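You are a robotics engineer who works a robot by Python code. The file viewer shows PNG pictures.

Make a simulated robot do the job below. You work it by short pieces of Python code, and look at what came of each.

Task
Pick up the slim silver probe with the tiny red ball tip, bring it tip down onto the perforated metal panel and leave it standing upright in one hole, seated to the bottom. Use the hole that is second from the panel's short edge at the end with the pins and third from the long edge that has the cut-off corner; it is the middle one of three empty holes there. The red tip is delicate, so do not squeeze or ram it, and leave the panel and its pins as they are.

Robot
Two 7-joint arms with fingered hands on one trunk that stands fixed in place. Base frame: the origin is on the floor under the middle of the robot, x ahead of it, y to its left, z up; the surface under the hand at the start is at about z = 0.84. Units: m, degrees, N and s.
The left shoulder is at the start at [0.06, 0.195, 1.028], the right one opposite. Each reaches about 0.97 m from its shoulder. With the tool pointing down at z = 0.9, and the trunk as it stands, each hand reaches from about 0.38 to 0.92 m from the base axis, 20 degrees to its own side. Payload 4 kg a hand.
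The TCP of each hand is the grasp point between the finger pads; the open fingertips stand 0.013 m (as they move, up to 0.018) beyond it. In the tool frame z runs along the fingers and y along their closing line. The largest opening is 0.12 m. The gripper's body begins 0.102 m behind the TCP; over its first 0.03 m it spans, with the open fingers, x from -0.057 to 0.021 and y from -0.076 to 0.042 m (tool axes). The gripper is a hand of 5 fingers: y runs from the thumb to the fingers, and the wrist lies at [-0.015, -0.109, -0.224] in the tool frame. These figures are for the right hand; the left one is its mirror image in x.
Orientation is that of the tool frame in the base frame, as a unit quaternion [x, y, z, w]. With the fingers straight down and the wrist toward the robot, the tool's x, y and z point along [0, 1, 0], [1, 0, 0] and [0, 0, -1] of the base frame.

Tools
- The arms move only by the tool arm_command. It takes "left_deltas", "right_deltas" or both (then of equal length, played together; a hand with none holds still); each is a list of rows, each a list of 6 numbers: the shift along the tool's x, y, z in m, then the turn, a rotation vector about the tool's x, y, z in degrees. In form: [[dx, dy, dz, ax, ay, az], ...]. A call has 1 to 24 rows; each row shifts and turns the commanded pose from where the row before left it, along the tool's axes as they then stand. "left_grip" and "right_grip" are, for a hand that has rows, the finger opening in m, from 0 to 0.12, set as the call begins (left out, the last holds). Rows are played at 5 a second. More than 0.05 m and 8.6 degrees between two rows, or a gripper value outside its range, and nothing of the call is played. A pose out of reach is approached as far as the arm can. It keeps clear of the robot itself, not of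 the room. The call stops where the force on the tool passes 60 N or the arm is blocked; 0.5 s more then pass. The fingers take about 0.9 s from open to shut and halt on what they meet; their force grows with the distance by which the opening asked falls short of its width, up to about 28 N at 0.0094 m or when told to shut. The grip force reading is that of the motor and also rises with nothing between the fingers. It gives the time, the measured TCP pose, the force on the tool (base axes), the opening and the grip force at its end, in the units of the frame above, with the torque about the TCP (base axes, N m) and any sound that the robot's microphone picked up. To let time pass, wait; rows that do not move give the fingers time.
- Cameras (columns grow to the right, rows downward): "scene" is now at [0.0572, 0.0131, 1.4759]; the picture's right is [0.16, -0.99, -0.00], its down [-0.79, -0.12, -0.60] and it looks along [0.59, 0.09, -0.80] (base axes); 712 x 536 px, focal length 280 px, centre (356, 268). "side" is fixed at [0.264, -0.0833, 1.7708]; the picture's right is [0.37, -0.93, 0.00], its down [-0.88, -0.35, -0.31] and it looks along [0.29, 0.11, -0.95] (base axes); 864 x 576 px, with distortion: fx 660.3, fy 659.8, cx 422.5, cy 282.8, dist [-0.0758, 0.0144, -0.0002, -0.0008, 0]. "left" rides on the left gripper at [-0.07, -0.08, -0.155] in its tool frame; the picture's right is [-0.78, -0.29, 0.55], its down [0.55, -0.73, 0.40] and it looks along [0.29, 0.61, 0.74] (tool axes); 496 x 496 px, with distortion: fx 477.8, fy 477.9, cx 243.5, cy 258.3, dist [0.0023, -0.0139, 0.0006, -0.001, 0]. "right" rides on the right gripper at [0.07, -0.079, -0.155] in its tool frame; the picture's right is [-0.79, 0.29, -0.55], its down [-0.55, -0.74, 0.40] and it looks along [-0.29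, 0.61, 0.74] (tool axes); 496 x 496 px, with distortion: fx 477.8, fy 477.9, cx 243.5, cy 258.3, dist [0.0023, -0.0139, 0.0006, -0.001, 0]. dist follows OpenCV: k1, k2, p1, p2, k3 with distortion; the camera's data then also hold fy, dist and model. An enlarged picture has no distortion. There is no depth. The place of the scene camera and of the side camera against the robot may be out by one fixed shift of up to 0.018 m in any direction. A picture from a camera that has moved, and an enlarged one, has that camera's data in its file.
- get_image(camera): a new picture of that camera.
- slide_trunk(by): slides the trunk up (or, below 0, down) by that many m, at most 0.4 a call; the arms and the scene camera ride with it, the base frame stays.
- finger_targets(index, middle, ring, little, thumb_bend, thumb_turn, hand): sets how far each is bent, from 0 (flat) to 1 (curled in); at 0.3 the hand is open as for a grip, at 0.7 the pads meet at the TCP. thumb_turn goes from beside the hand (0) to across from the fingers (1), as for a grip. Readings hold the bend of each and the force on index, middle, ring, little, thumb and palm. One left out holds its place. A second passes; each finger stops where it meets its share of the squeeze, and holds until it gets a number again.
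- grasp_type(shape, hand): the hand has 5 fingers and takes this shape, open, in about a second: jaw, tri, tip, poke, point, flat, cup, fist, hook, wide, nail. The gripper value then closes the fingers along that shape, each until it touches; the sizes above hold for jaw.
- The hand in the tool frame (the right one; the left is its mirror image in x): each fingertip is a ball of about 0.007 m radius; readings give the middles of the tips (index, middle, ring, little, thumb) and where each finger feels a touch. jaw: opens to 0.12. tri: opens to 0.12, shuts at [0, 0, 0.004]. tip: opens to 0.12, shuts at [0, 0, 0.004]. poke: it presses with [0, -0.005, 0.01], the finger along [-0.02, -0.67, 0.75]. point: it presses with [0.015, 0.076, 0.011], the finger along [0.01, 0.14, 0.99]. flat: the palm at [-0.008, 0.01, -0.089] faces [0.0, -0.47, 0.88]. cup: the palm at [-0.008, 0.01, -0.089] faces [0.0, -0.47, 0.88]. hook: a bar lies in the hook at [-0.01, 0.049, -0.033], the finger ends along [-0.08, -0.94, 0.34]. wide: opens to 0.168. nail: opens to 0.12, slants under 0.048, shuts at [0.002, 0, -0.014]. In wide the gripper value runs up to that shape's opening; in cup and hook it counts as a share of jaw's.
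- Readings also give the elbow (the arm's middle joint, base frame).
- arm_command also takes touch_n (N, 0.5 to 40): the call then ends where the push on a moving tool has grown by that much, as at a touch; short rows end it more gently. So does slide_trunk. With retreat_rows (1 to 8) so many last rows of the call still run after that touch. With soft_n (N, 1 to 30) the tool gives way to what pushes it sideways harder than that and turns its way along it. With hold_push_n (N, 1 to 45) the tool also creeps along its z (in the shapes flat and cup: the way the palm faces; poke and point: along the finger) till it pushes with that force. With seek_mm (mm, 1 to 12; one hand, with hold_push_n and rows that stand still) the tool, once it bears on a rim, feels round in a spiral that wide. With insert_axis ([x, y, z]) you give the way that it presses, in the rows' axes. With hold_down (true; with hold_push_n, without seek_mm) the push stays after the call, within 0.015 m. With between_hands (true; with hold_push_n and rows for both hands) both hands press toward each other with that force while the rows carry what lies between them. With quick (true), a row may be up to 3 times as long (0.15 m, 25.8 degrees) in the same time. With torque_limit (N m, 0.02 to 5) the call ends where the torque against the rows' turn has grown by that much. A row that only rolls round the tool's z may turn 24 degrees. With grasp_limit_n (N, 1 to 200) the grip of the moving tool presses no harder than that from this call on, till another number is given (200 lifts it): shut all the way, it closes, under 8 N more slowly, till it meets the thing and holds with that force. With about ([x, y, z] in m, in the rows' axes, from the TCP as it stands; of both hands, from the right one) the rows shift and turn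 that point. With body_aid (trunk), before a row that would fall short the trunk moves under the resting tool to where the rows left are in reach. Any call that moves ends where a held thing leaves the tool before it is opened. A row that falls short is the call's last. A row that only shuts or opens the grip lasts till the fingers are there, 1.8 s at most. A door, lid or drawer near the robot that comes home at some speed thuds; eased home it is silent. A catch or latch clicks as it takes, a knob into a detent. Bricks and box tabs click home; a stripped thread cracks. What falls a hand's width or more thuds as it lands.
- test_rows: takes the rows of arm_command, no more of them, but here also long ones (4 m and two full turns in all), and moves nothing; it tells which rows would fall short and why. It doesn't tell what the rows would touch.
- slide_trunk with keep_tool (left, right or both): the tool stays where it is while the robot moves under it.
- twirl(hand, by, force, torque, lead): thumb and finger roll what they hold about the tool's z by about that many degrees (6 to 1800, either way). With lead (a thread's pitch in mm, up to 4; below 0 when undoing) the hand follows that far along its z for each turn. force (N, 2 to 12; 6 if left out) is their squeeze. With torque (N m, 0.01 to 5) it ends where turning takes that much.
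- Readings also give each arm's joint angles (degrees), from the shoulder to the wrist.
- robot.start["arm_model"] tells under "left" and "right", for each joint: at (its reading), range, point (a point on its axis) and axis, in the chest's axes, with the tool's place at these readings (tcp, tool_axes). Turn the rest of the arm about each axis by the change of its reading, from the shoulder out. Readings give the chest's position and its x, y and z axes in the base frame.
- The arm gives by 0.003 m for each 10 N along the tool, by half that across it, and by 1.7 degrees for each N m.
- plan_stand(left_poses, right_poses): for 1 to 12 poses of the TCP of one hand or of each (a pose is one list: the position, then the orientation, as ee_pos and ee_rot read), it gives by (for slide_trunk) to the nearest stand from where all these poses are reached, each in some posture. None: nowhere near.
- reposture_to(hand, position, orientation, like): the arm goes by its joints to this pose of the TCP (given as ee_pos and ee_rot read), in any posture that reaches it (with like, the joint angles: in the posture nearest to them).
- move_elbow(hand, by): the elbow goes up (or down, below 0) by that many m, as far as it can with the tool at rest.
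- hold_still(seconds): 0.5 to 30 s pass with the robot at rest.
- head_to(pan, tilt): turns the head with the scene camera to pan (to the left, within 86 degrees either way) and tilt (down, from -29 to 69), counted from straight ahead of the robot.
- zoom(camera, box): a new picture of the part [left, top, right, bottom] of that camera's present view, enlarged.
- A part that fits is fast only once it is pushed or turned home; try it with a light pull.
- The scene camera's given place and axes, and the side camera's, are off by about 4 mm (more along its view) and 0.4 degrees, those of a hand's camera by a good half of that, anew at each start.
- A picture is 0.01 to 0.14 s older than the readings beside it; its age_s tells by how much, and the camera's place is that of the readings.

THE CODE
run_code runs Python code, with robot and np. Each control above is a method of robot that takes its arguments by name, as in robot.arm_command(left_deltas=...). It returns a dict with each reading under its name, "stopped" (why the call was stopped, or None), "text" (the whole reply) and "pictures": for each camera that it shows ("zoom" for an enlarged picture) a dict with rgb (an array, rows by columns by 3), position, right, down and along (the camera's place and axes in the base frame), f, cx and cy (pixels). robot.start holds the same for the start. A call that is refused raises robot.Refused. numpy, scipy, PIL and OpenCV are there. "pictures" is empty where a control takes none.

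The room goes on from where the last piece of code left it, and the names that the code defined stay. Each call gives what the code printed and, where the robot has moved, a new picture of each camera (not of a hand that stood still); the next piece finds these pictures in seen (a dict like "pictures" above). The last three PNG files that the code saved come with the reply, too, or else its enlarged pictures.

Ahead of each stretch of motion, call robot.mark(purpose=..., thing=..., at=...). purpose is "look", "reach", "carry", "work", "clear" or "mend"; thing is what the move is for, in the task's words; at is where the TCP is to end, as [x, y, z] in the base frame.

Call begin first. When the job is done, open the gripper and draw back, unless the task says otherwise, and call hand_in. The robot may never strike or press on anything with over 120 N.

Request:
begin()

```text
The code runs in /workdir/runs/start0.
time: 0.0
left_ee_pos: [0.556, 0.2286, 1.0951]
left_ee_rot: [0.707, 0.707, -0.001, 0.0]
left_contact_force: [0.6, 0.7, -0.5]
left_wrist_torque: [0.06, -0.02, -0.03]
left_finger_gap: 0.1195
left_grip_force: 0.0
left_shape: jaw
left_bend: [0.3, 0.3, 0.3, 0.3, 0.3, 0.97]
left_finger forces: [0.1, 0.1, 0.0, 0.0, 0.0, 0.0]
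left_fingertips: [[-0.0067, 0.067, 0.0051], [0.0104, 0.0672, 0.0051], [0.0277, 0.0679, 0.0003], [0.0431, 0.0689, -0.018], [-0.0001, -0.0663, 0.0017]]
left_joint angles: [-12.7, -1.4, 2.5, 114.0, -40.2, 40.7, 33.3]
left_elbow: [0.0896, 0.3101, 1.3627]
right_ee_pos: [0.597, -0.2851, 1.0512]
right_ee_rot: [0.707, 0.707, 0.0, -0.001]
right_contact_force: [1.0, 0.0, 0.1]
right_wrist_torque: [-0.01, 0.0, 0.01]
right_finger_gap: 0.1198
right_grip_force: 0.1
right_shape: jaw
right_bend: [0.3, 0.3, 0.3, 0.3, 0.3, 0.97]
right_finger forces: [0.1, 0.1, 0.0, 0.0, 0.0, 0.0]
right_fingertips: [[0.006, 0.0677, 0.0045], [-0.0107, 0.0666, 0.0052], [-0.0286, 0.0676, 0.0001], [-0.0433, 0.0695, -0.0183], [-0.0001, -0.067, 0.0023]]
right_joint angles: [-0.9, 5.4, 4.5, 109.3, -37.3, 33.5, 24.3]
right_elbow: [0.132, -0.3099, 1.3543]
trunk travel left (down, up): [-0.45, 0.14]
chest position: [0.002, -0.0006, 1.0278]
chest axes: [[1.0, -0.0002, -0.0014], [0.0002, 1.0, 0.0001], [0.0014, -0.0001, 1.0]]
head pan, tilt: [8.9, 53.0]
at 0 s; pictures: scene, right, left, side
```

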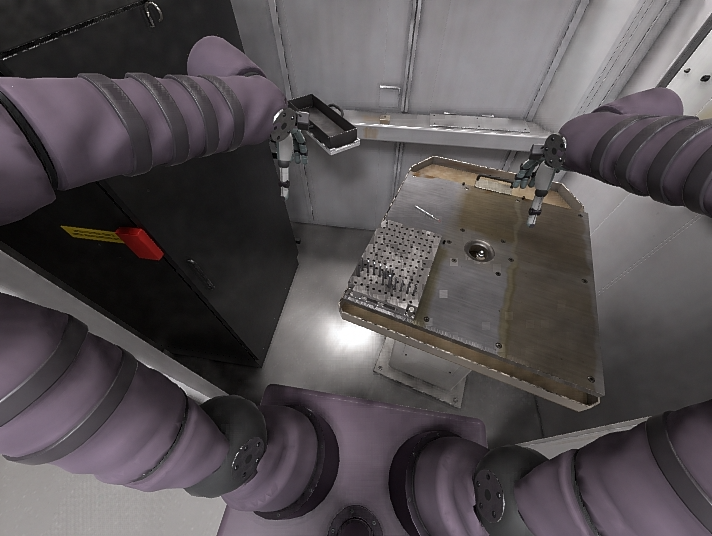

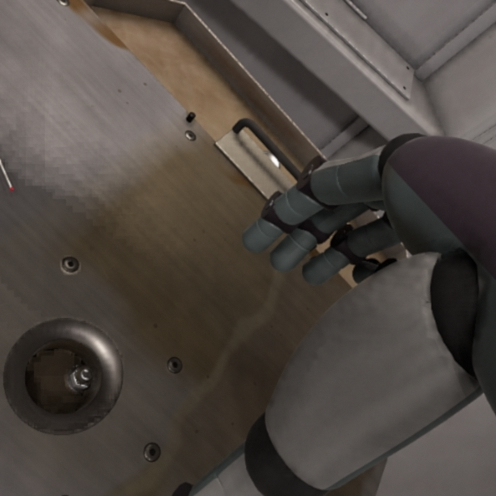

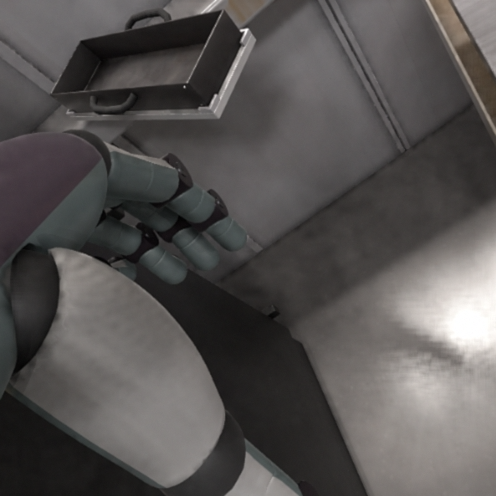

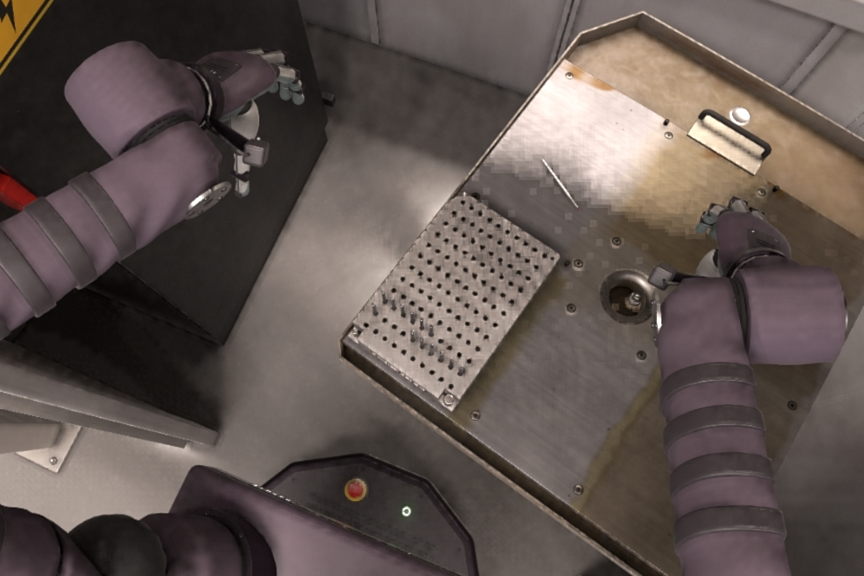

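```python
import numpy as np, cv2
from PIL import Image
print(robot.start.keys())
for k,v in robot.start['pictures'].items():
    print(k,{a:(b if a!='rgb' else b.shape) for a,b in v.items()})
z1=robot.zoom(camera='side',box=[330,180,570,420])
z2=robot.zoom(camera='side',box=[510,135,610,235])
z3=robot.zoom(camera='side',box=[340,280,480,420])
for z in (z1,z2,z3):
    print({a:(b if a!='rgb' else b.shape) for a,b in z['pictures']['zoom'].items()})
print(robot.start['arm_model'])
```

```text
dict_keys(['stopped', 'text', 'time', 'left_ee_pos', 'left_ee_rot', 'left_contact_force', 'left_wrist_torque', 'left_finger_gap', 'left_grip_force', 'left_shape', 'left_bend', 'left_finger forces', 'left_fingertips', 'left_joint angles', 'left_elbow', 'right_ee_pos', 'right_ee_rot', 'right_contact_force', 'right_wrist_torque', 'right_finger_gap', 'right_grip_force', 'right_shape', 'right_bend', 'right_finger forces', 'right_fingertips', 'right_joint angles', 'right_elbow', 'trunk travel left (down, up)', 'chest position', 'chest axes', 'head pan, tilt', 'pictures', 'arm_model'])
scene {'position': array([0.0572, 0.0131, 1.4759]), 'right': array([ 1.551e-01, -9.879e-01, -3.000e-04]), 'down': array([-0.7895, -0.1238, -0.6012]), 'along': array([ 0.5939,  0.0935, -0.7991]), 'f': 279.9, 'cx': 356.0, 'cy': 268.0, 'age_s': 0.035, 'rgb': (536, 712, 3)}
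right {'position': array([ 0.5186, -0.2146,  1.2068]), 'right': array([ 0.2908, -0.7856,  0.5462]), 'down': array([-0.7357, -0.5485, -0.3974]), 'along': array([ 0.6117, -0.2862, -0.7375]), 'f': 477.8, 'cx': 243.5, 'cy': 258.3, 'fy': 477.9, 'dist': array([ 0.0023, -0.0139,  0.0006, -0.001 ,  0.    ]), 'model': 'radial', 'age_s': 0.055, 'rgb': (496, 496, 3)}
left {'position': array([0.478 , 0.1587, 1.2494]), 'right': array([-0.2921, -0.7841, -0.5476]), 'down': array([-0.7347,  0.5505, -0.3964]), 'along': array([ 0.6122,  0.2865, -0.7369]), 'f': 477.8, 'cx': 243.5, 'cy': 258.3, 'fy': 477.9, 'dist': array([ 0.0023, -0.0139,  0.0006, -0.001 ,  0.    ]), 'model': 'radial', 'age_s': 0.054, 'rgb': (496, 496, 3)}
side {'position': array([ 0.264 , -0.0833,  1.7708]), 'right': array([ 0.3721, -0.9282,  0.    ]), 'down': array([-0.8828, -0.354 , -0.3088]), 'along': array([ 0.2866,  0.1149, -0.9511]), 'f': 660.3, 'cx': 422.5, 'cy': 282.8, 'fy': 659.8, 'dist': array([-0.0758,  0.0144, -0.0002, -0.0008,  0.    ]), 'model': 'radial', 'age_s': 0.036, 'rgb': (576, 864, 3)}
{'position': array([ 0.264 , -0.0833,  1.7708]), 'right': array([ 0.3721, -0.9282,  0.    ]), 'down': array([-0.8828, -0.354 , -0.3088]), 'along': array([ 0.2866,  0.1149, -0.9511]), 'f': 1572.4, 'cx': 365.5, 'cy': 246.4, 'age_s': 0.036, 'rgb': (576, 864, 3)}
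{'position': array([ 0.264 , -0.0833,  1.7708]), 'right': array([ 0.3721, -0.9282,  0.    ]), 'down': array([-0.8828, -0.354 , -0.3088]), 'along': array([ 0.2866,  0.1149, -0.9511]), 'f': 3746.8, 'cx': -354.6, 'cy': 847.7, 'age_s': 0.036, 'rgb': (576, 864, 3)}
{'position': array([ 0.264 , -0.0833,  1.7708]), 'right': array([ 0.3721, -0.9282,  0.    ]), 'down': array([-0.8828, -0.354 , -0.3088]), 'along': array([ 0.2866,  0.1149, -0.9511]), 'f': 2702.7, 'cx': 483.2, 'cy': 11.3, 'age_s': 0.036, 'rgb': (576, 864, 3)}
{'left': {'at': [-12.71, -1.44, 2.46, 114.0, -40.2, 40.66, 33.29], 'range': [[-129.0, 129.0], [-84.0, 118.0], [-147.0, 147.0], [2.0, 147.0], [-164.0, 164.0], [-115.0, 115.0], [-172.0, 172.0]], 'point': [[0.0588, 0.1377, -0.1558], [0.0585, 0.1947, 0.0004], [0.0558, 0.2315, 0.0994], [0.0858, 0.3084, 0.3348], [0.2006, 0.2762, 0.3375], [0.4436, 0.2443, 0.2925], [0.4858, 0.2442, 0.2367]], 'axis': [[-0.0013, 0.343, 0.9394], [0.2205, 0.9163, -0.3343], [0.0258, -0.3481, -0.9371], [0.2622, 0.907, -0.3296], [-0.8918, 0.3582, 0.2765], [0.4383, 0.8357, 0.331], [-0.6032, 0.0005, 0.7976]], 'slides': [False, False, False, False, False, False, False], 'tcp': [0.5526, 0.2292, 0.069], 'tool_axes': [[0.0006, 1.0, -0.0001], [1.0, -0.0006, 0.0017], [0.0017, -0.0001, -1.0]]}, 'right': {'at': [-0.95, 5.44, 4.45, 109.31, -37.34, 33.5, 24.26], 'range': [[-129.0, 129.0], [-84.0, 118.0], [-147.0, 147.0], [2.0, 147.0], [-164.0, 164.0], [-115.0, 115.0], [-172.0, 172.0]], 'point': [[0.0588, -0.1376, -0.1557], [0.0585, -0.1946, 0.0004], [0.0684, -0.2305, 0.0993], [0.1288, -0.3097, 0.328], [0.2469, -0.2947, 0.3197], [0.4856, -0.2994, 0.2488], [0.5279, -0.2995, 0.193]], 'axis': [[0.0013, 0.3428, -0.9394], [-0.017, 0.9393, 0.3428], [0.0934, -0.3398, 0.9359], [-0.0942, 0.9327, 0.3481], [0.9045,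 0.2263, -0.3615], [-0.3272, 0.9118, -0.2479], [0.6032, -0.0004, -0.7976]], 'slides': [False, False, False, False, False, False, False], 'tcp': [0.5947, -0.2845, 0.0253], 'tool_axes': [[0.0006, 1.0, -0.0001], [1.0, -0.0006, 0.0018], [0.0018, 0.0, -1.0]]}}
at 0 s; pictures: 002_zoom.png, 003_zoom.png, 004_zoom.png
```

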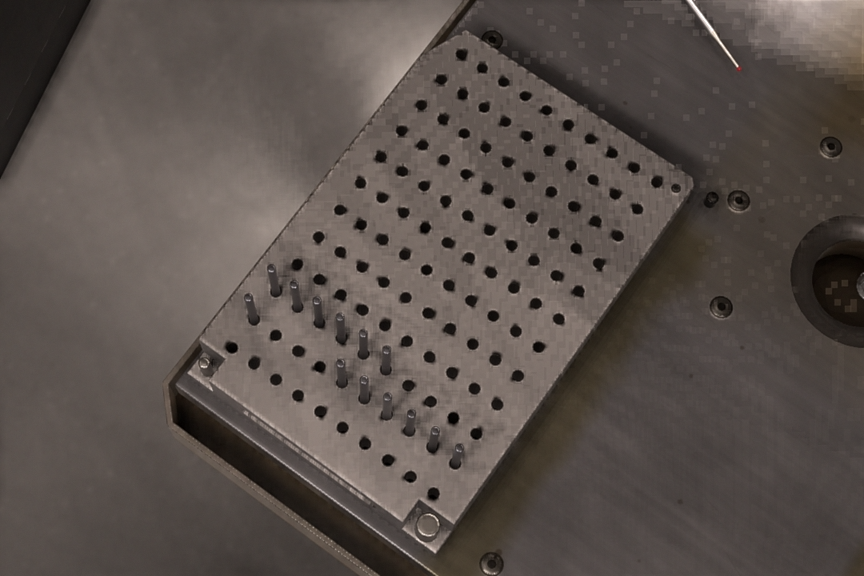

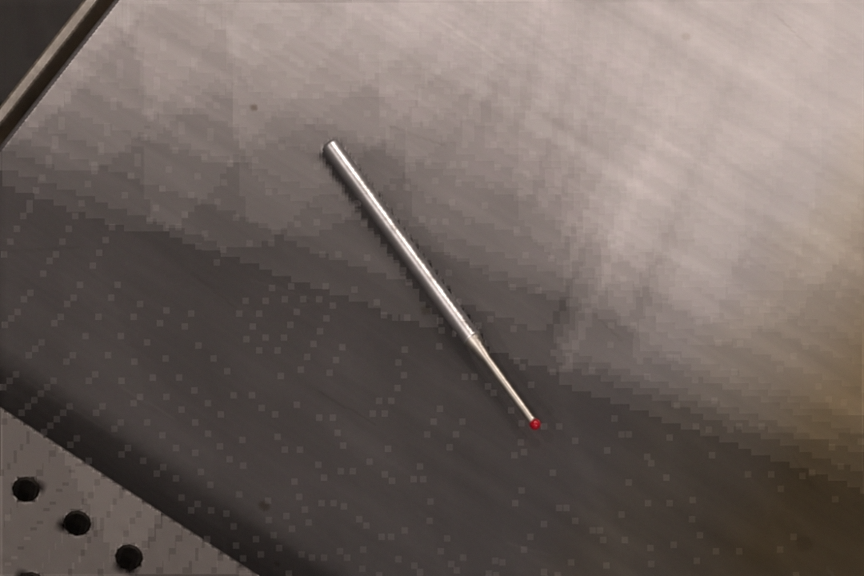

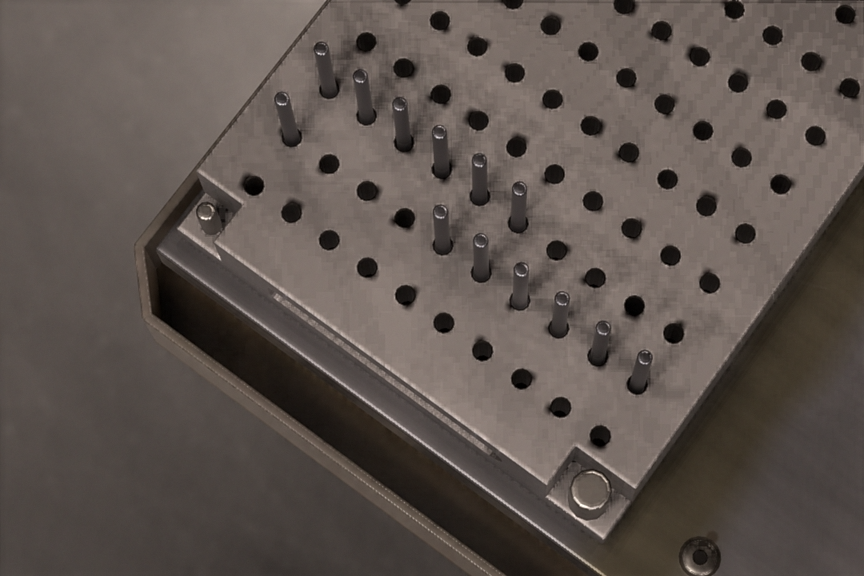

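```python
zs_panel=z1['pictures']['zoom']; zs_probe=z2['pictures']['zoom']; zs_pins=z3['pictures']['zoom']
z4=robot.zoom(camera='side',box=[420,170,520,270])['pictures']['zoom']
z5=robot.zoom(camera='scene',box=[335,240,445,330])['pictures']['zoom']
z6=robot.zoom(camera='scene',box=[375,180,475,260])['pictures']['zoom']
for z in (z4,z5,z6):
    print({a:(b if a!='rgb' else b.shape) for a,b in z.items()})
```

```text
{'position': array([ 0.264 , -0.0833,  1.7708]), 'right': array([ 0.3721, -0.9282,  0.    ]), 'down': array([-0.8828, -0.354 , -0.3088]), 'along': array([ 0.2866,  0.1149, -0.9511]), 'f': 3785.7, 'cx': 158.3, 'cy': 649.5, 'age_s': 0.036, 'rgb': (576, 864, 3)}
{'position': array([0.0572, 0.0131, 1.4759]), 'right': array([ 1.551e-01, -9.879e-01, -3.000e-04]), 'down': array([-0.7895, -0.1238, -0.6012]), 'along': array([ 0.5939,  0.0935, -0.7991]), 'f': 1667.2, 'cx': 153.5, 'cy': 166.8, 'age_s': 0.035, 'rgb': (536, 712, 3)}
{'position': array([0.0572, 0.0131, 1.4759]), 'right': array([ 1.551e-01, -9.879e-01, -3.000e-04]), 'down': array([-0.7895, -0.1238, -0.6012]), 'along': array([ 0.5939,  0.0935, -0.7991]), 'f': 1875.6, 'cx': -106.3, 'cy': 589.6, 'age_s': 0.035, 'rgb': (536, 712, 3)}
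at 0 s; pictures: 005_zoom.png, 006_zoom.png, 007_zoom.png
```

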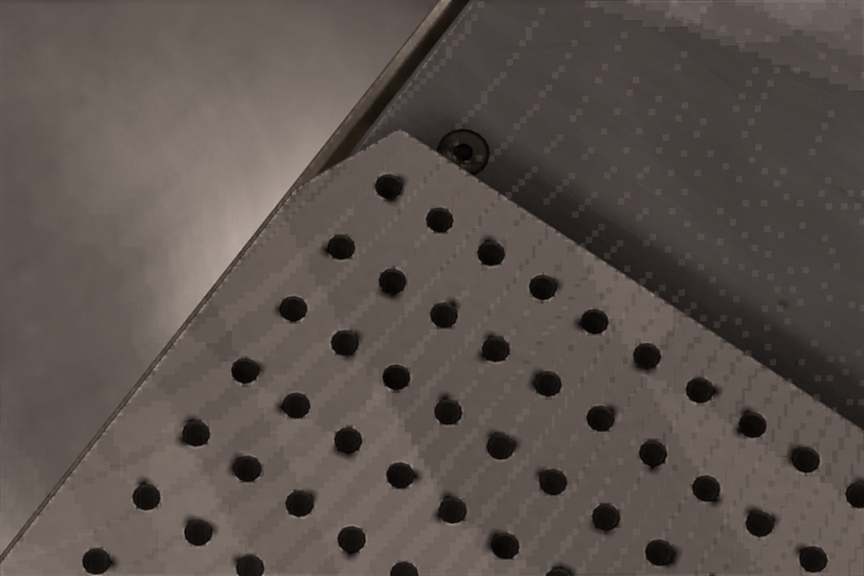

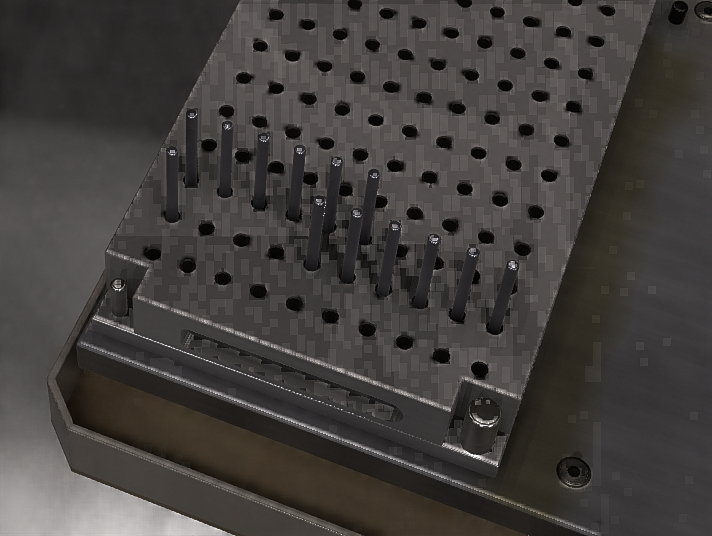

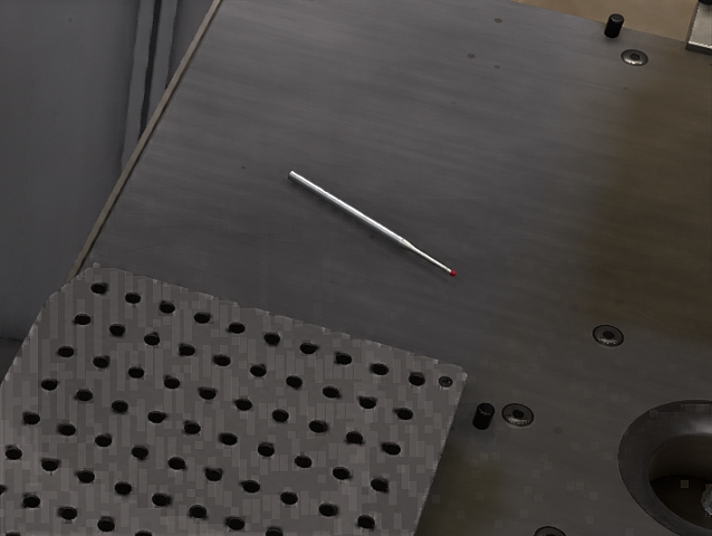

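```python
from scipy.spatial.transform import Rotation as Rot
from scipy.optimize import least_squares
np.set_printoptions(precision=4,suppress=True,linewidth=150)
def camR(c):
    M=np.array([c['right'],c['down'],c['along']],float)
    U,_,Vt=np.linalg.svd(M); return U@Vt
def ray(c,uv):
    u,v=uv
    if 'dist' in c and c['dist'] is not None:
        K=np.array([[c['f'],0,c['cx']],[0,c.get('fy',c['f']),c['cy']],[0,0,1]])
        x,y=cv2.undistortPoints(np.array([[[u,v]]],float),K,np.array(c['dist'],float))[0,0]
    else:
        x=(u-c['cx'])/c['f']; y=(v-c['cy'])/c['f']
    d=camR(c).T@np.array([x,y,1.]); return np.array(c['position'],float),d/np.linalg.norm(d)
def proj(c,P):
    P=np.atleast_2d(P); q=(P-c['position'])@camR(c).T
    if 'dist' in c and c['dist'] is not None:
        K=np.array([[c['f'],0,c['cx']],[0,c.get('fy',c['f']),c['cy']],[0,0,1]])
        return cv2.projectPoints(q,np.zeros(3),np.zeros(3),K,np.array(c['dist'],float))[0][:,0]
    return np.c_[c['f']*q[:,0]/q[:,2]+c['cx'],c['f']*q[:,1]/q[:,2]+c['cy']]
def tri(*obs):
    A=np.zeros((3,3));b=np.zeros(3);rs=[ray(c,uv) for c,uv in obs]
    for o,d in rs:
        M=np.eye(3)-np.outer(d,d);A+=M;b+=M@o
    P=np.linalg.solve(A,b)
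    return P,[round(float(np.linalg.norm(np.cross(P-o,d))),4) for o,d in rs]
def onz(c,uv,z):
    o,d=ray(c,uv); return o+d*(z-o[2])/d[2]
S0=robot.start['pictures']
print('tip',tri((zs_probe,(535,424)),(z6,(453,273))))
print('tip r',tri((zs_probe,(535,424)),(S0['right'],(12,188))))
print('tip r2',tri((z6,(453,273)),(S0['right'],(12,188))))
print('butt',tri((zs_probe,(330,146)),(z6,(291,175))))
print('shoulder',tri((zs_probe,(474,339)),(z6,(405,243))))
print('hole',tri((zs_pins,(367,190)),(z5,(241,240))))
print('hole r1 c1',tri((zs_pins,(253,185)),(z5,(152,253))))
print('hole r1 c10',tri((zs_pins,(600,435)),(z5,(480,369))))
print('hole far c1',tri((z4,(388,186)),(z6,(99,288))))
print('pin top',tri((zs_pins,(282,98)),(z5,(172,151))))
print('pin top',tri((zs_pins,(441,211)),(z5,(319,201))))
print('pin top',tri((zs_pins,(644,356)),(z5,(512,265))))
zr1=robot.zoom(camera='right',box=[0,120,130,300])['pictures']['zoom']
zr2=robot.zoom(camera='right',box=[0,0,260,260])['pictures']['zoom']
zr3=robot.zoom(camera='right',box=[0,240,250,490])['pictures']['zoom']
```

```text
tip (array([ 0.7343, -0.1464,  0.8644]), [0.0017, 0.0017])
tip r (array([ 0.7401, -0.1486,  0.8488]), [0.0015, 0.0015])
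tip r2 (array([ 0.7342, -0.1477,  0.8612]), [0.0039, 0.0039])
butt (array([ 0.7924, -0.0698,  0.864 ]), [0.0018, 0.0018])
shoulder (array([ 0.7518, -0.1242,  0.8642]), [0.0014, 0.0014])
hole (array([0.4556, 0.0368, 0.8954]), [0.0018, 0.0018])
hole r1 c1 (array([0.4429, 0.0728, 0.8961]), [0.0018, 0.0018])
hole r1 c10 (array([ 0.4084, -0.0649,  0.8954]), [0.0016, 0.0016])
hole far c1 (array([0.663 , 0.0157, 0.8986]), [0.0017, 0.0017])
pin top (array([0.4636, 0.0677, 0.9406]), [0.0019, 0.0019])
pin top (array([0.4484, 0.0066, 0.9398]), [0.0019, 0.0019])
pin top (array([ 0.429 , -0.0695,  0.9407]), [0.0017, 0.0017])
at 0 s; pictures: 008_zoom.png, 009_zoom.png, 010_zoom.png
```

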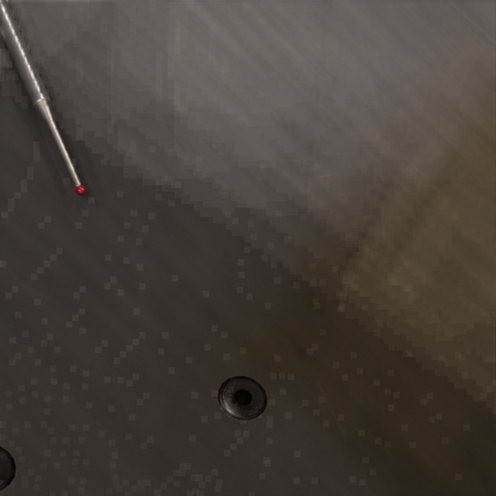

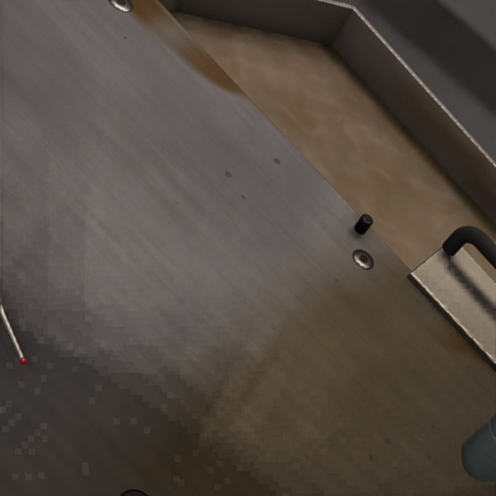

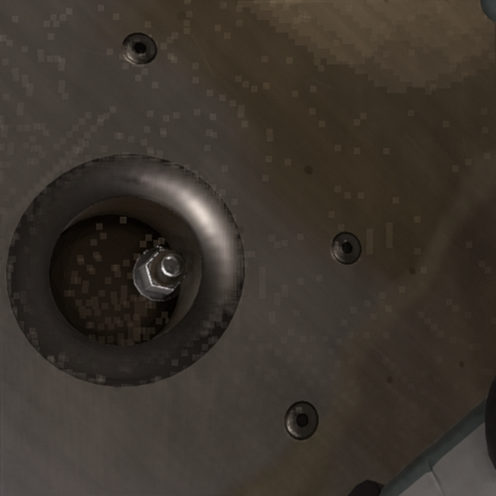

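```python
zl1=robot.zoom(camera='left',box=[110,150,270,310])['pictures']['zoom']
zl2=robot.zoom(camera='side',box=[150,20,370,230])['pictures']['zoom']
zl3=robot.zoom(camera='scene',box=[230,80,370,210])['pictures']['zoom']
for uv in [(260,365),(298,258),(100,280)]:
    print('cab floor scene',onz(S0['scene'],uv,0))
for uv in [(222,345),(327,140)]:
    print('cab floor side',onz(S0['side'],uv,0))
print(tri((S0['side'],(222,345)),(S0['scene'],(260,365))))
print(tri((S0['side'],(329,98)),(S0['scene'],(298,240))))
print('red', tri((S0['side'],(30,200)),(S0['scene'],(155,250))))
```

```text
cab floor scene [0.4485 0.5837 0.    ]
cab floor scene [1.177  0.5875 0.    ]
cab floor scene [0.8056 1.7881 0.    ]
cab floor side [0.4247 0.5761 0.    ]
cab floor side [1.1144 0.5712 0.    ]
(array([0.4122, 0.5279, 0.1369]), [0.0026, 0.0026])
(array([1.1013, 0.519 , 0.2717]), [0.0002, 0.0002])
red (array([0.4179, 0.5618, 0.9617]), [0.0002, 0.0002])
at 0 s; pictures: 011_zoom.png, 012_zoom.png, 013_zoom.png
```

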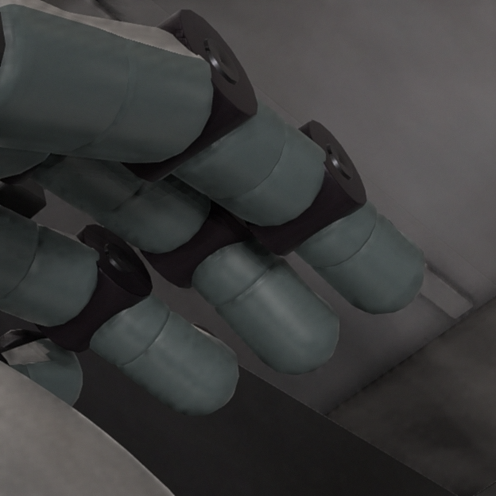

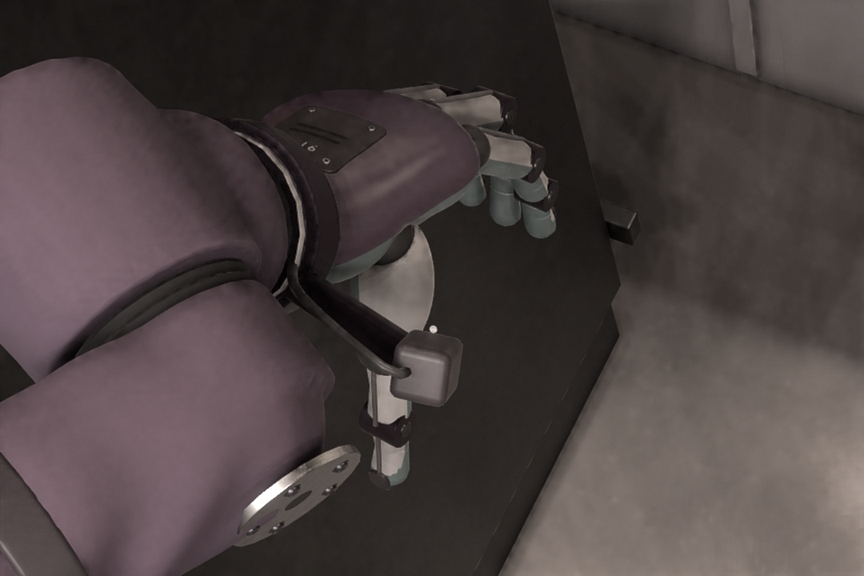

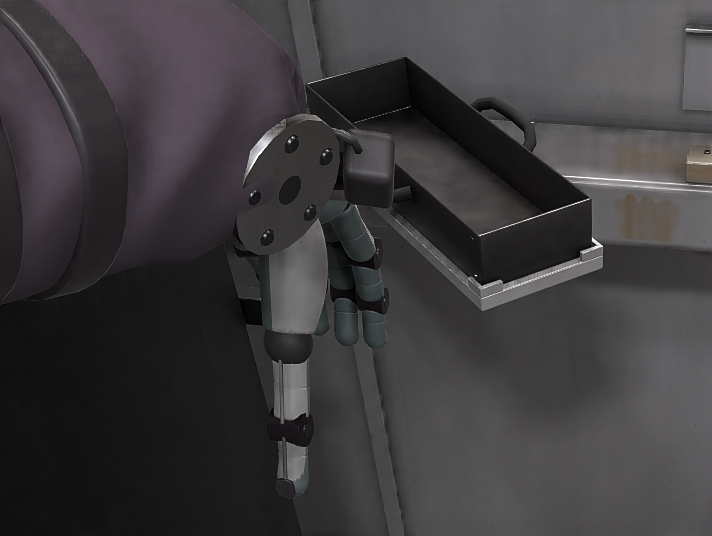

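```python
def pose(r,h):
    return np.array(r[h+'_ee_pos'],float),Rot.from_quat(r[h+'_ee_rot']).as_matrix()
def tips(r,h):
    p,R=pose(r,h); return p+np.array(r[h+'_fingertips'])@R.T
def draw(c,P,name,rad=0.007,scale=1):
    im=c['rgb'].copy()
    if scale!=1: im=cv2.resize(im,None,fx=scale,fy=scale,interpolation=cv2.INTER_CUBIC)
    for X,uv in zip(np.atleast_2d(P),proj(c,P)):
        d=(X-c['position'])@camR(c)[2]
        if np.all(np.abs(uv)<5000):
            cv2.circle(im,(int(round(uv[0]*scale)),int(round(uv[1]*scale))),max(1,int(rad*c['f']/d*scale)),(0,255,0),1)
    Image.fromarray(im).save(name)
TL=tips(robot.start,'left');TR=tips(robot.start,'right')
za=robot.zoom(camera='side',box=[200,80,344,200])['pictures']['zoom']
zb=robot.zoom(camera='side',box=[650,170,794,266])['pictures']['zoom']
zc=robot.zoom(camera='scene',box=[470,150,590,240])['pictures']['zoom']
draw(za,TL,'a.png');draw(zb,TR,'b.png');draw(zc,TR,'c.png')
print(proj(za,TL),proj(zb,TR),proj(zc,TR),proj(zl3,TL),proj(zl1,TL))
```

```text
[[555.4168 119.3889]
 [494.8968  97.1466]
 [430.7019  62.1493]
 [360.4985  -4.0642]
 [291.55   547.5488]] [[283.3075 373.0354]
 [359.0251 406.6264]
 [455.6449 423.2535]
 [570.5753 406.543 ]
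 [147.1823 966.6363]] [[264.0062 246.0413]
 [306.4714 253.2318]
 [358.2573 245.7621]
 [419.4736 208.1321]
 [352.994  478.3083]] [[381.1052 357.0988]
 [352.4072 354.2715]
 [322.2451 343.4607]
 [290.4142 310.8539]
 [298.4554 501.2934]] [[ 383.3251  279.4715]
 [ 297.186   340.5594]
 [ 193.2264  386.0597]
 [  36.1128  391.2418]
 [ 697.2141 1290.6218]]
at 0 s; pictures: a.png, b.png, c.png
```

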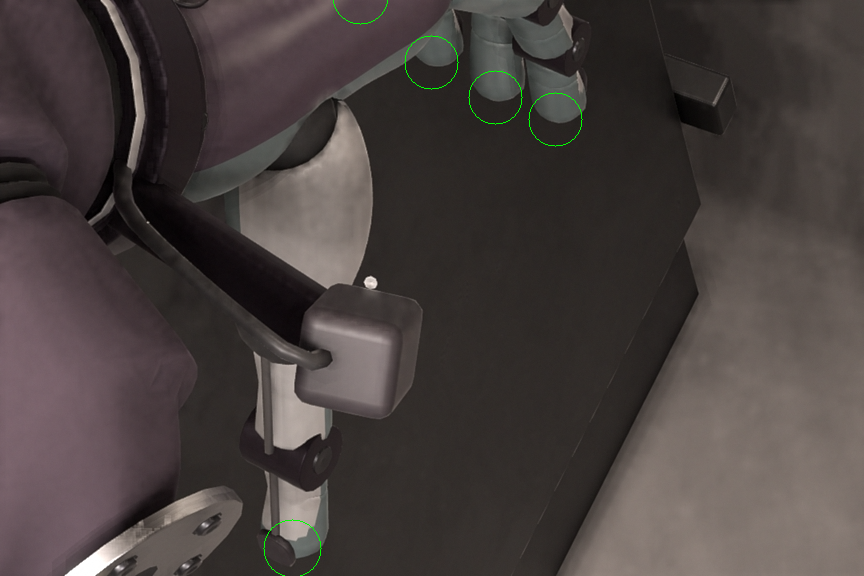

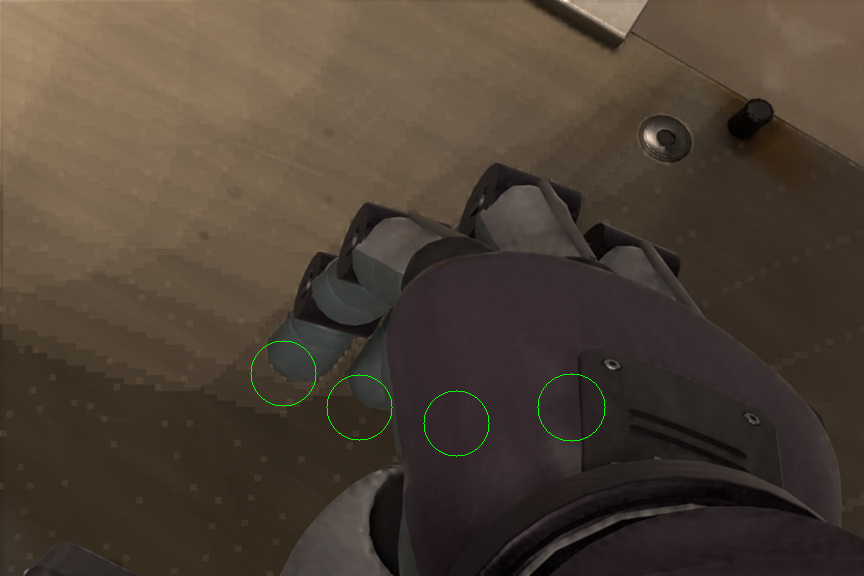

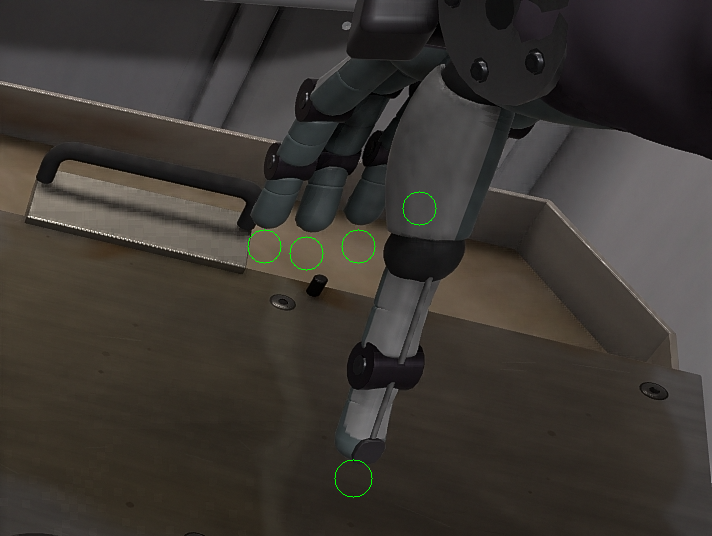

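```python
zd=robot.zoom(camera='side',box=[550,220,730,370])['pictures']['zoom']
ze=robot.zoom(camera='side',box=[550,55,790,205])['pictures']['zoom']
zf=robot.zoom(camera='scene',box=[420,205,540,295])['pictures']['zoom']
```

```text
at 0 s; pictures: 017_zoom.png, 018_zoom.png, 019_zoom.png
```

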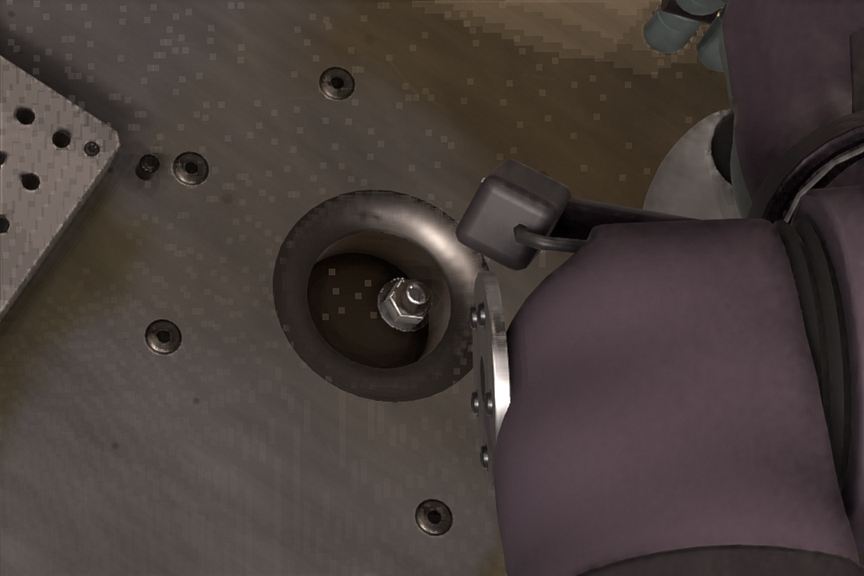

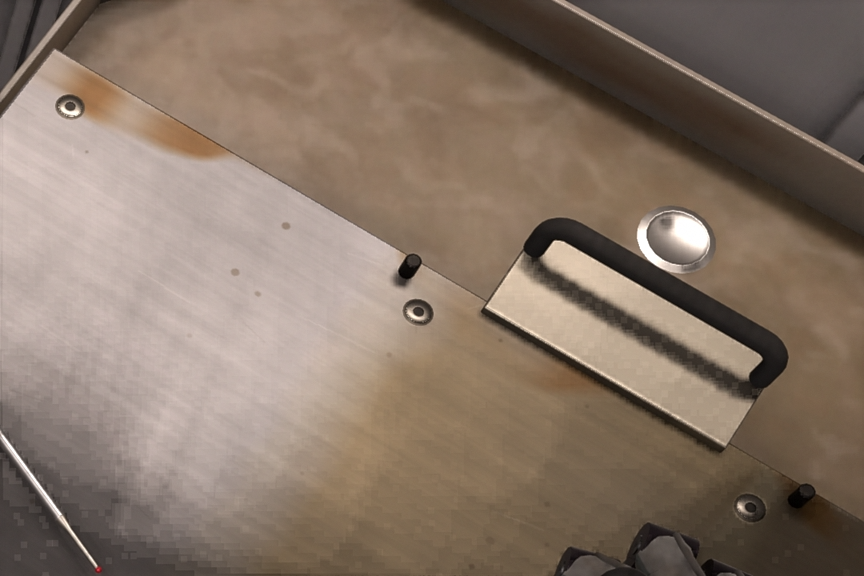

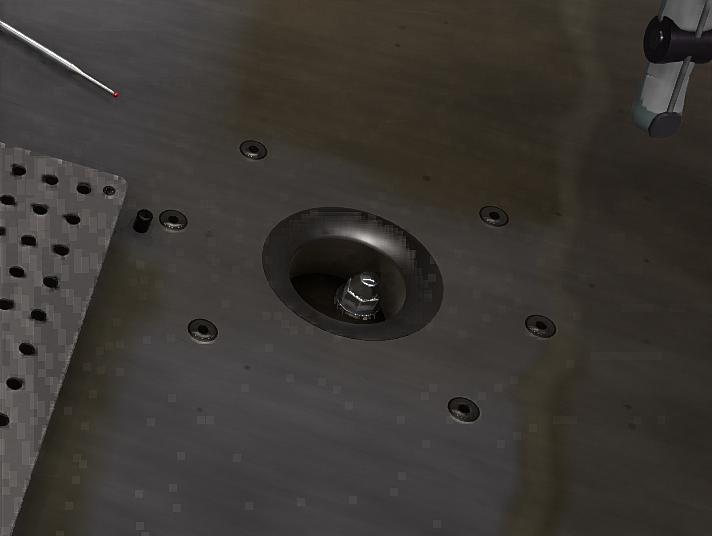

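```python
zg=robot.zoom(camera='scene',box=[330,205,470,320])['pictures']['zoom']
def grid0(i,j,O,u,v): return O+i*u+j*v
O=np.array([0.4429,0.0728,0.8961]); U=(np.array([0.4084,-0.0649,0.8954])-O)/9; V=(np.array([0.663,0.0157,0.8986])-O)/12
pins=[(0,1)]+[(i,1) for i in range(4,10)]+[(i,2) for i in range(6)]
IJ=[(i,j) for i in range(10) for j in range(13)]
G=np.array([grid0(i,j,O,U,V) for i,j in IJ])
draw(zs_panel,G,'a.png',0.0033);draw(zg,G,'b.png',0.0033)
print(np.linalg.norm(U),np.linalg.norm(V))
```

```text
0.015773093983970313 0.018949983509227657
at 0 s; pictures: a.png, b.png
```

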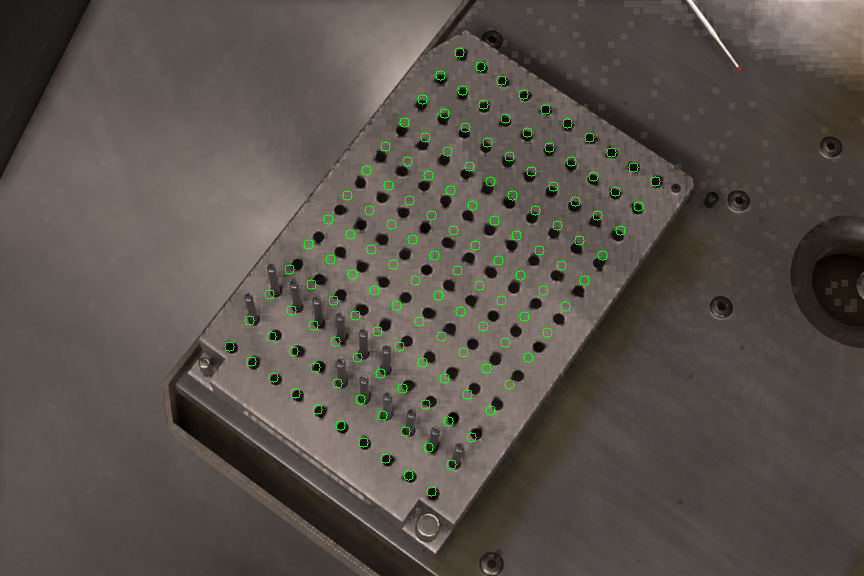

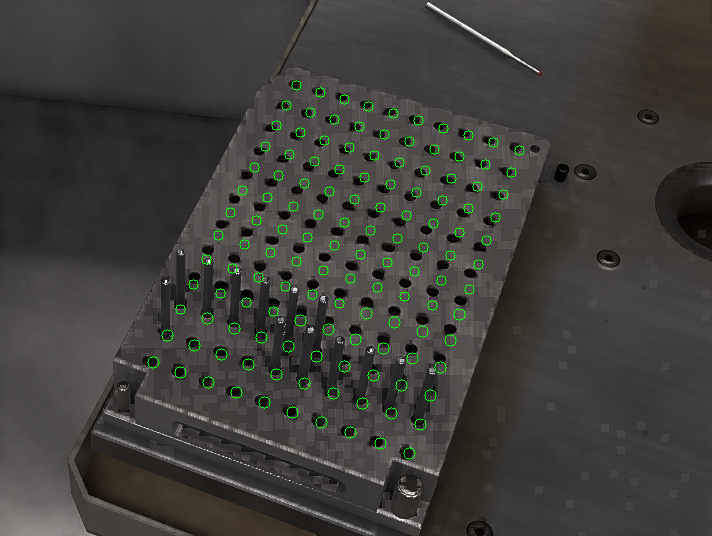

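```python
V=(np.array([0.663,0.0157,0.8986])-O)/11
IJ=[(i,j) for i in range(10) for j in range(12) if (i,j) not in pins]
def find_hole(c,uv,rpx,ax=None):
    g=cv2.cvtColor(c['rgb'],cv2.COLOR_RGB2GRAY).astype(float)
    u,v=int(round(uv[0])),int(round(uv[1])); w=int(rpx*2.0)+1
    if u-w<0 or v-w<0 or u+w>=g.shape[1] or v+w>=g.shape[0]: return None
    p=g[v-w:v+w+1,u-w:u+w+1]; p=cv2.GaussianBlur(p,(0,0),0.6)
    lo=np.percentile(p,4); hi=np.percentile(p,70)
    if hi-lo<12: return None
    m=(p<lo+0.3*(hi-lo)).astype(np.uint8)
    n,lab,st,ce=cv2.connectedComponentsWithStats(m)
    if n<2: return None
    k=1+np.argmax(st[1:,4])
    if st[k,4]<0.35*np.pi*rpx**2 or st[k,4]>1.3*np.pi*rpx**2: return None
    return ce[k]+[u-w,v-w]
obs=[]  # (camname, cam, key, uv, sigma_px)
for nm,c in [('side',zs_panel),('side',zs_pins),('side',z4),('scene',zg),('scene',z5),('scene',z6)]:
    n=0
    for i,j in IJ:
        X=grid0(i,j,O,U,V); uv=proj(c,X)[0]; r=0.0033*c['f']/((X-c['position'])@camR(c)[2])
        h=find_hole(c,uv,r)
        if h is not None: obs.append((nm,c,('g',i,j),h,1.0)); n+=1
    print(nm,n)
feat={'sA':[('right',zr1,(242,397)),('right',zr3,(139.5,48)),('side',zd,(336.5,83)),('scene',zf,(253,149.5)),('scene',z6,(607.5,335.5))],
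'sB':[('right',zr2,(363,260)),('side',ze,(418,311.5)),('scene',z6,(634,58))],
'sC':[('right',zr3,(346,247)),('scene',zf,(494,216))],
'sD':[('right',zr3,(302,420)),('scene',zf,(541,326))],
'sE':[('side',zd,(190.5,168)),('scene',zf,(173,220))],
'sF':[('side',zd,(163,337)),('scene',zf,(202.5,330))],
'sG':[('side',zd,(434,517)),('scene',zf,(463.5,409.5))],
'sH':[('side',ze,(750,508)),('side',zb,(665,138)),('scene',zc,(282,302))],
'sI':[('side',ze,(69.5,106)),('right',zr2,(121,2))],
'd1':[('side',ze,(285.5,226)),('right',zr2,(276.5,161)),('scene',z6,(498,20))],
'd2':[('side',ze,(235,272)),('right',zr2,(228,174.5)),('scene',z6,(471,56))],
'd3':[('side',ze,(257.5,294)),('right',zr2,(243,197)),('scene',z6,(497,67))],
'tip':[('side',zs_probe,(535,424)),('scene',z6,(453,273)),('right',zr1,(81,190))],
'butt':[('side',zs_probe,(330,146)),('scene',z6,(291,175))],
'sh':[('side',zs_probe,(474,339)),('scene',z6,(405,243)),('right',zr1,(42,102))],
'p1':[('side',zs_pins,(282,98)),('scene',z5,(172,151))],
'p2':[('side',zs_pins,(441,211)),('scene',z5,(319,201))],
'p3':[('side',zs_pins,(644,356)),('scene',z5,(512,265))]}
known=[('side',za,TL[0],(557,96)),('side',za,TL[1],(495,75)),('side',za,TL[2],(436,41)),('side',zb,TR[0],(300,349)),
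('scene',zc,TR[0],(270,211)),('scene',zc,TR[1],(314,215)),('scene',zc,TR[2],(364,208)),('scene',zl3,TL[0],(375,335)),('scene',zl3,TL[1],(346,333)),
('scene',zl3,TL[4],(294,484)),('scene',zc,TR[4],(356,441))]
def corr(c,d):
    # d: 3 shift, 3 rotvec in camera axes
    R=camR(c); c2=dict(c); c2['position']=np.array(c['position'])+R.T@d[:3]
    R2=Rot.from_rotvec(d[3:]).as_matrix()@R
    c2['right'],c2['down'],c2['along']=R2; return c2
names=list(feat)
X0=np.array([tri(*[(c,uv) for _,c,uv in feat[k]])[0] for k in names])
cams=['side','scene','right']
def unpack(x):
    d={k:x[6*i:6*i+6] for i,k in enumerate(cams)}
    sh=x[18:21]; g=x[21:27]; zt=x[27]; X=x[28:].reshape(-1,3)
    return d,sh,g,zt,X
def gridP(g,i,j):
    a=g[3]; u=np.array([np.sin(a),-np.cos(a),0]); v=np.array([np.cos(a),np.sin(a),0])
    return g[:3]+np.multiply.outer(np.asarray(i)*g[4],u)+np.multiply.outer(np.asarray(j)*g[5],v)
groups={}
for nm,c,key,uv,s in obs: groups.setdefault(id(c),[nm,c,[],[]]); groups[id(c)][2].append(key[1:]); groups[id(c)][3].append(uv)
def res(x):
    d,sh,g,zt,X=unpack(x); r=[]
    for nm,c,ij,uv in groups.values():
        ij=np.array(ij); r+=list(((proj(corr(c,d[nm]),gridP(g,ij[:,0],ij[:,1]))-np.array(uv))/1.5).ravel())
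    for k,P in zip(names,X):
        for nm,c,uv in feat[k]: r+=list((proj(corr(c,d[nm]),P)[0]-uv)/1.0)
        if k[0]=='d': r.append((P[2]-zt)/0.0002)
        if k[0]=='s' and k!='sh': r.append((P[2]-zt)/0.001)
    for nm,c,P,uv in known: r+=list((proj(corr(c,d[nm]),P)[0]-uv)/3.0)
    for nm in ('side','scene'):
        r+=list((d[nm][:3]-camR(S0[nm])@sh)/np.array([.003,.003,.005])); r+=list(d[nm][3:]/np.radians(0.3))
    r+=list(sh/0.01); r+=list(d['right'][:3]/np.array([.0015,.0015,.003]))+list(d['right'][3:]/np.radians(.2))
    return np.array(r)
x0=np.r_[np.zeros(21),O,np.radians(-14.3),0.0158,0.0207,0.86,X0.ravel()]
sol=least_squares(res,x0,loss='soft_l1',x_scale=0.001)
D,sh,g,zt,X=unpack(sol.x)
print('cost',sol.cost,len(sol.fun))
for k in D: print(k,D[k][:3],np.degrees(D[k][3:]))
print('shift',sh,'grid',g,np.degrees(g[3]),'zt',zt)
F=dict(zip(names,X))
for k in names: print(k,F[k])
print('target',gridP(g,2,1))
print([np.round(proj(corr(c,D[nm]),P)[0]-uv,1) for nm,c,P,uv in known])
C=np.linalg.inv(sol.jac.T@sol.jac); print(np.sqrt(np.diag(C))[21:28])
```

```text
side 107
side 49
side 37
scene 106
scene 76
scene 57
cost 52.18938201202067 1011
side [-0.0006  0.0073  0.0043] [-0.1968  0.0592 -0.0201]
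scene [0.0053 0.0087 0.0047] [ 0.1796  0.35   -0.2468]
right [ 0.0001  0.0011 -0.0001] [ 0.1443 -0.0446  0.0644]
shift [-0.0044 -0.0035 -0.0071] grid [ 0.4418  0.0732  0.8791 -0.2491  0.0159  0.021 ] -14.274429309969488 zt 0.8393093086036958
sA [ 0.7112 -0.2192  0.8393]
sB [ 0.9218 -0.2471  0.8389]
sC [ 0.6818 -0.3359  0.8393]
sD [ 0.6116 -0.3473  0.8393]
sE [ 0.655  -0.176   0.8393]
sF [ 0.5847 -0.1871  0.8394]
sG [ 0.5554 -0.3037  0.8392]
sH [ 0.8795 -0.4122  0.8393]
sI [ 0.9688 -0.0623  0.8392]
d1 [ 0.9431 -0.177   0.8393]
d2 [ 0.9102 -0.1621  0.8393]
d3 [ 0.9029 -0.1752  0.8393]
tip [ 0.7401 -0.1488  0.8415]
butt [ 0.7993 -0.0708  0.8413]
sh [ 0.7564 -0.1256  0.8442]
p1 [0.4625 0.068  0.9251]
p2 [0.447  0.0062 0.9244]
p3 [ 0.4272 -0.0706  0.9252]
target [0.4543 0.0371 0.8791]
[array([1.1, 1.4]), array([2.3, 0.3]), array([-3.1, -0.9]), array([-0.9, -0.8]), array([-0.4, -0.9]), array([-1.3,  2. ]), array([1.3, 0.9]), array([0.5, 1.2]), array([0.6, 0.6]), array([-2.5, -4.3]), array([3.7, 0.4])]
[0.0008 0.0005 0.0016 0.0016 0.     0.0001 0.0019]
at 0 s; pictures: none, as the robot has not moved
```

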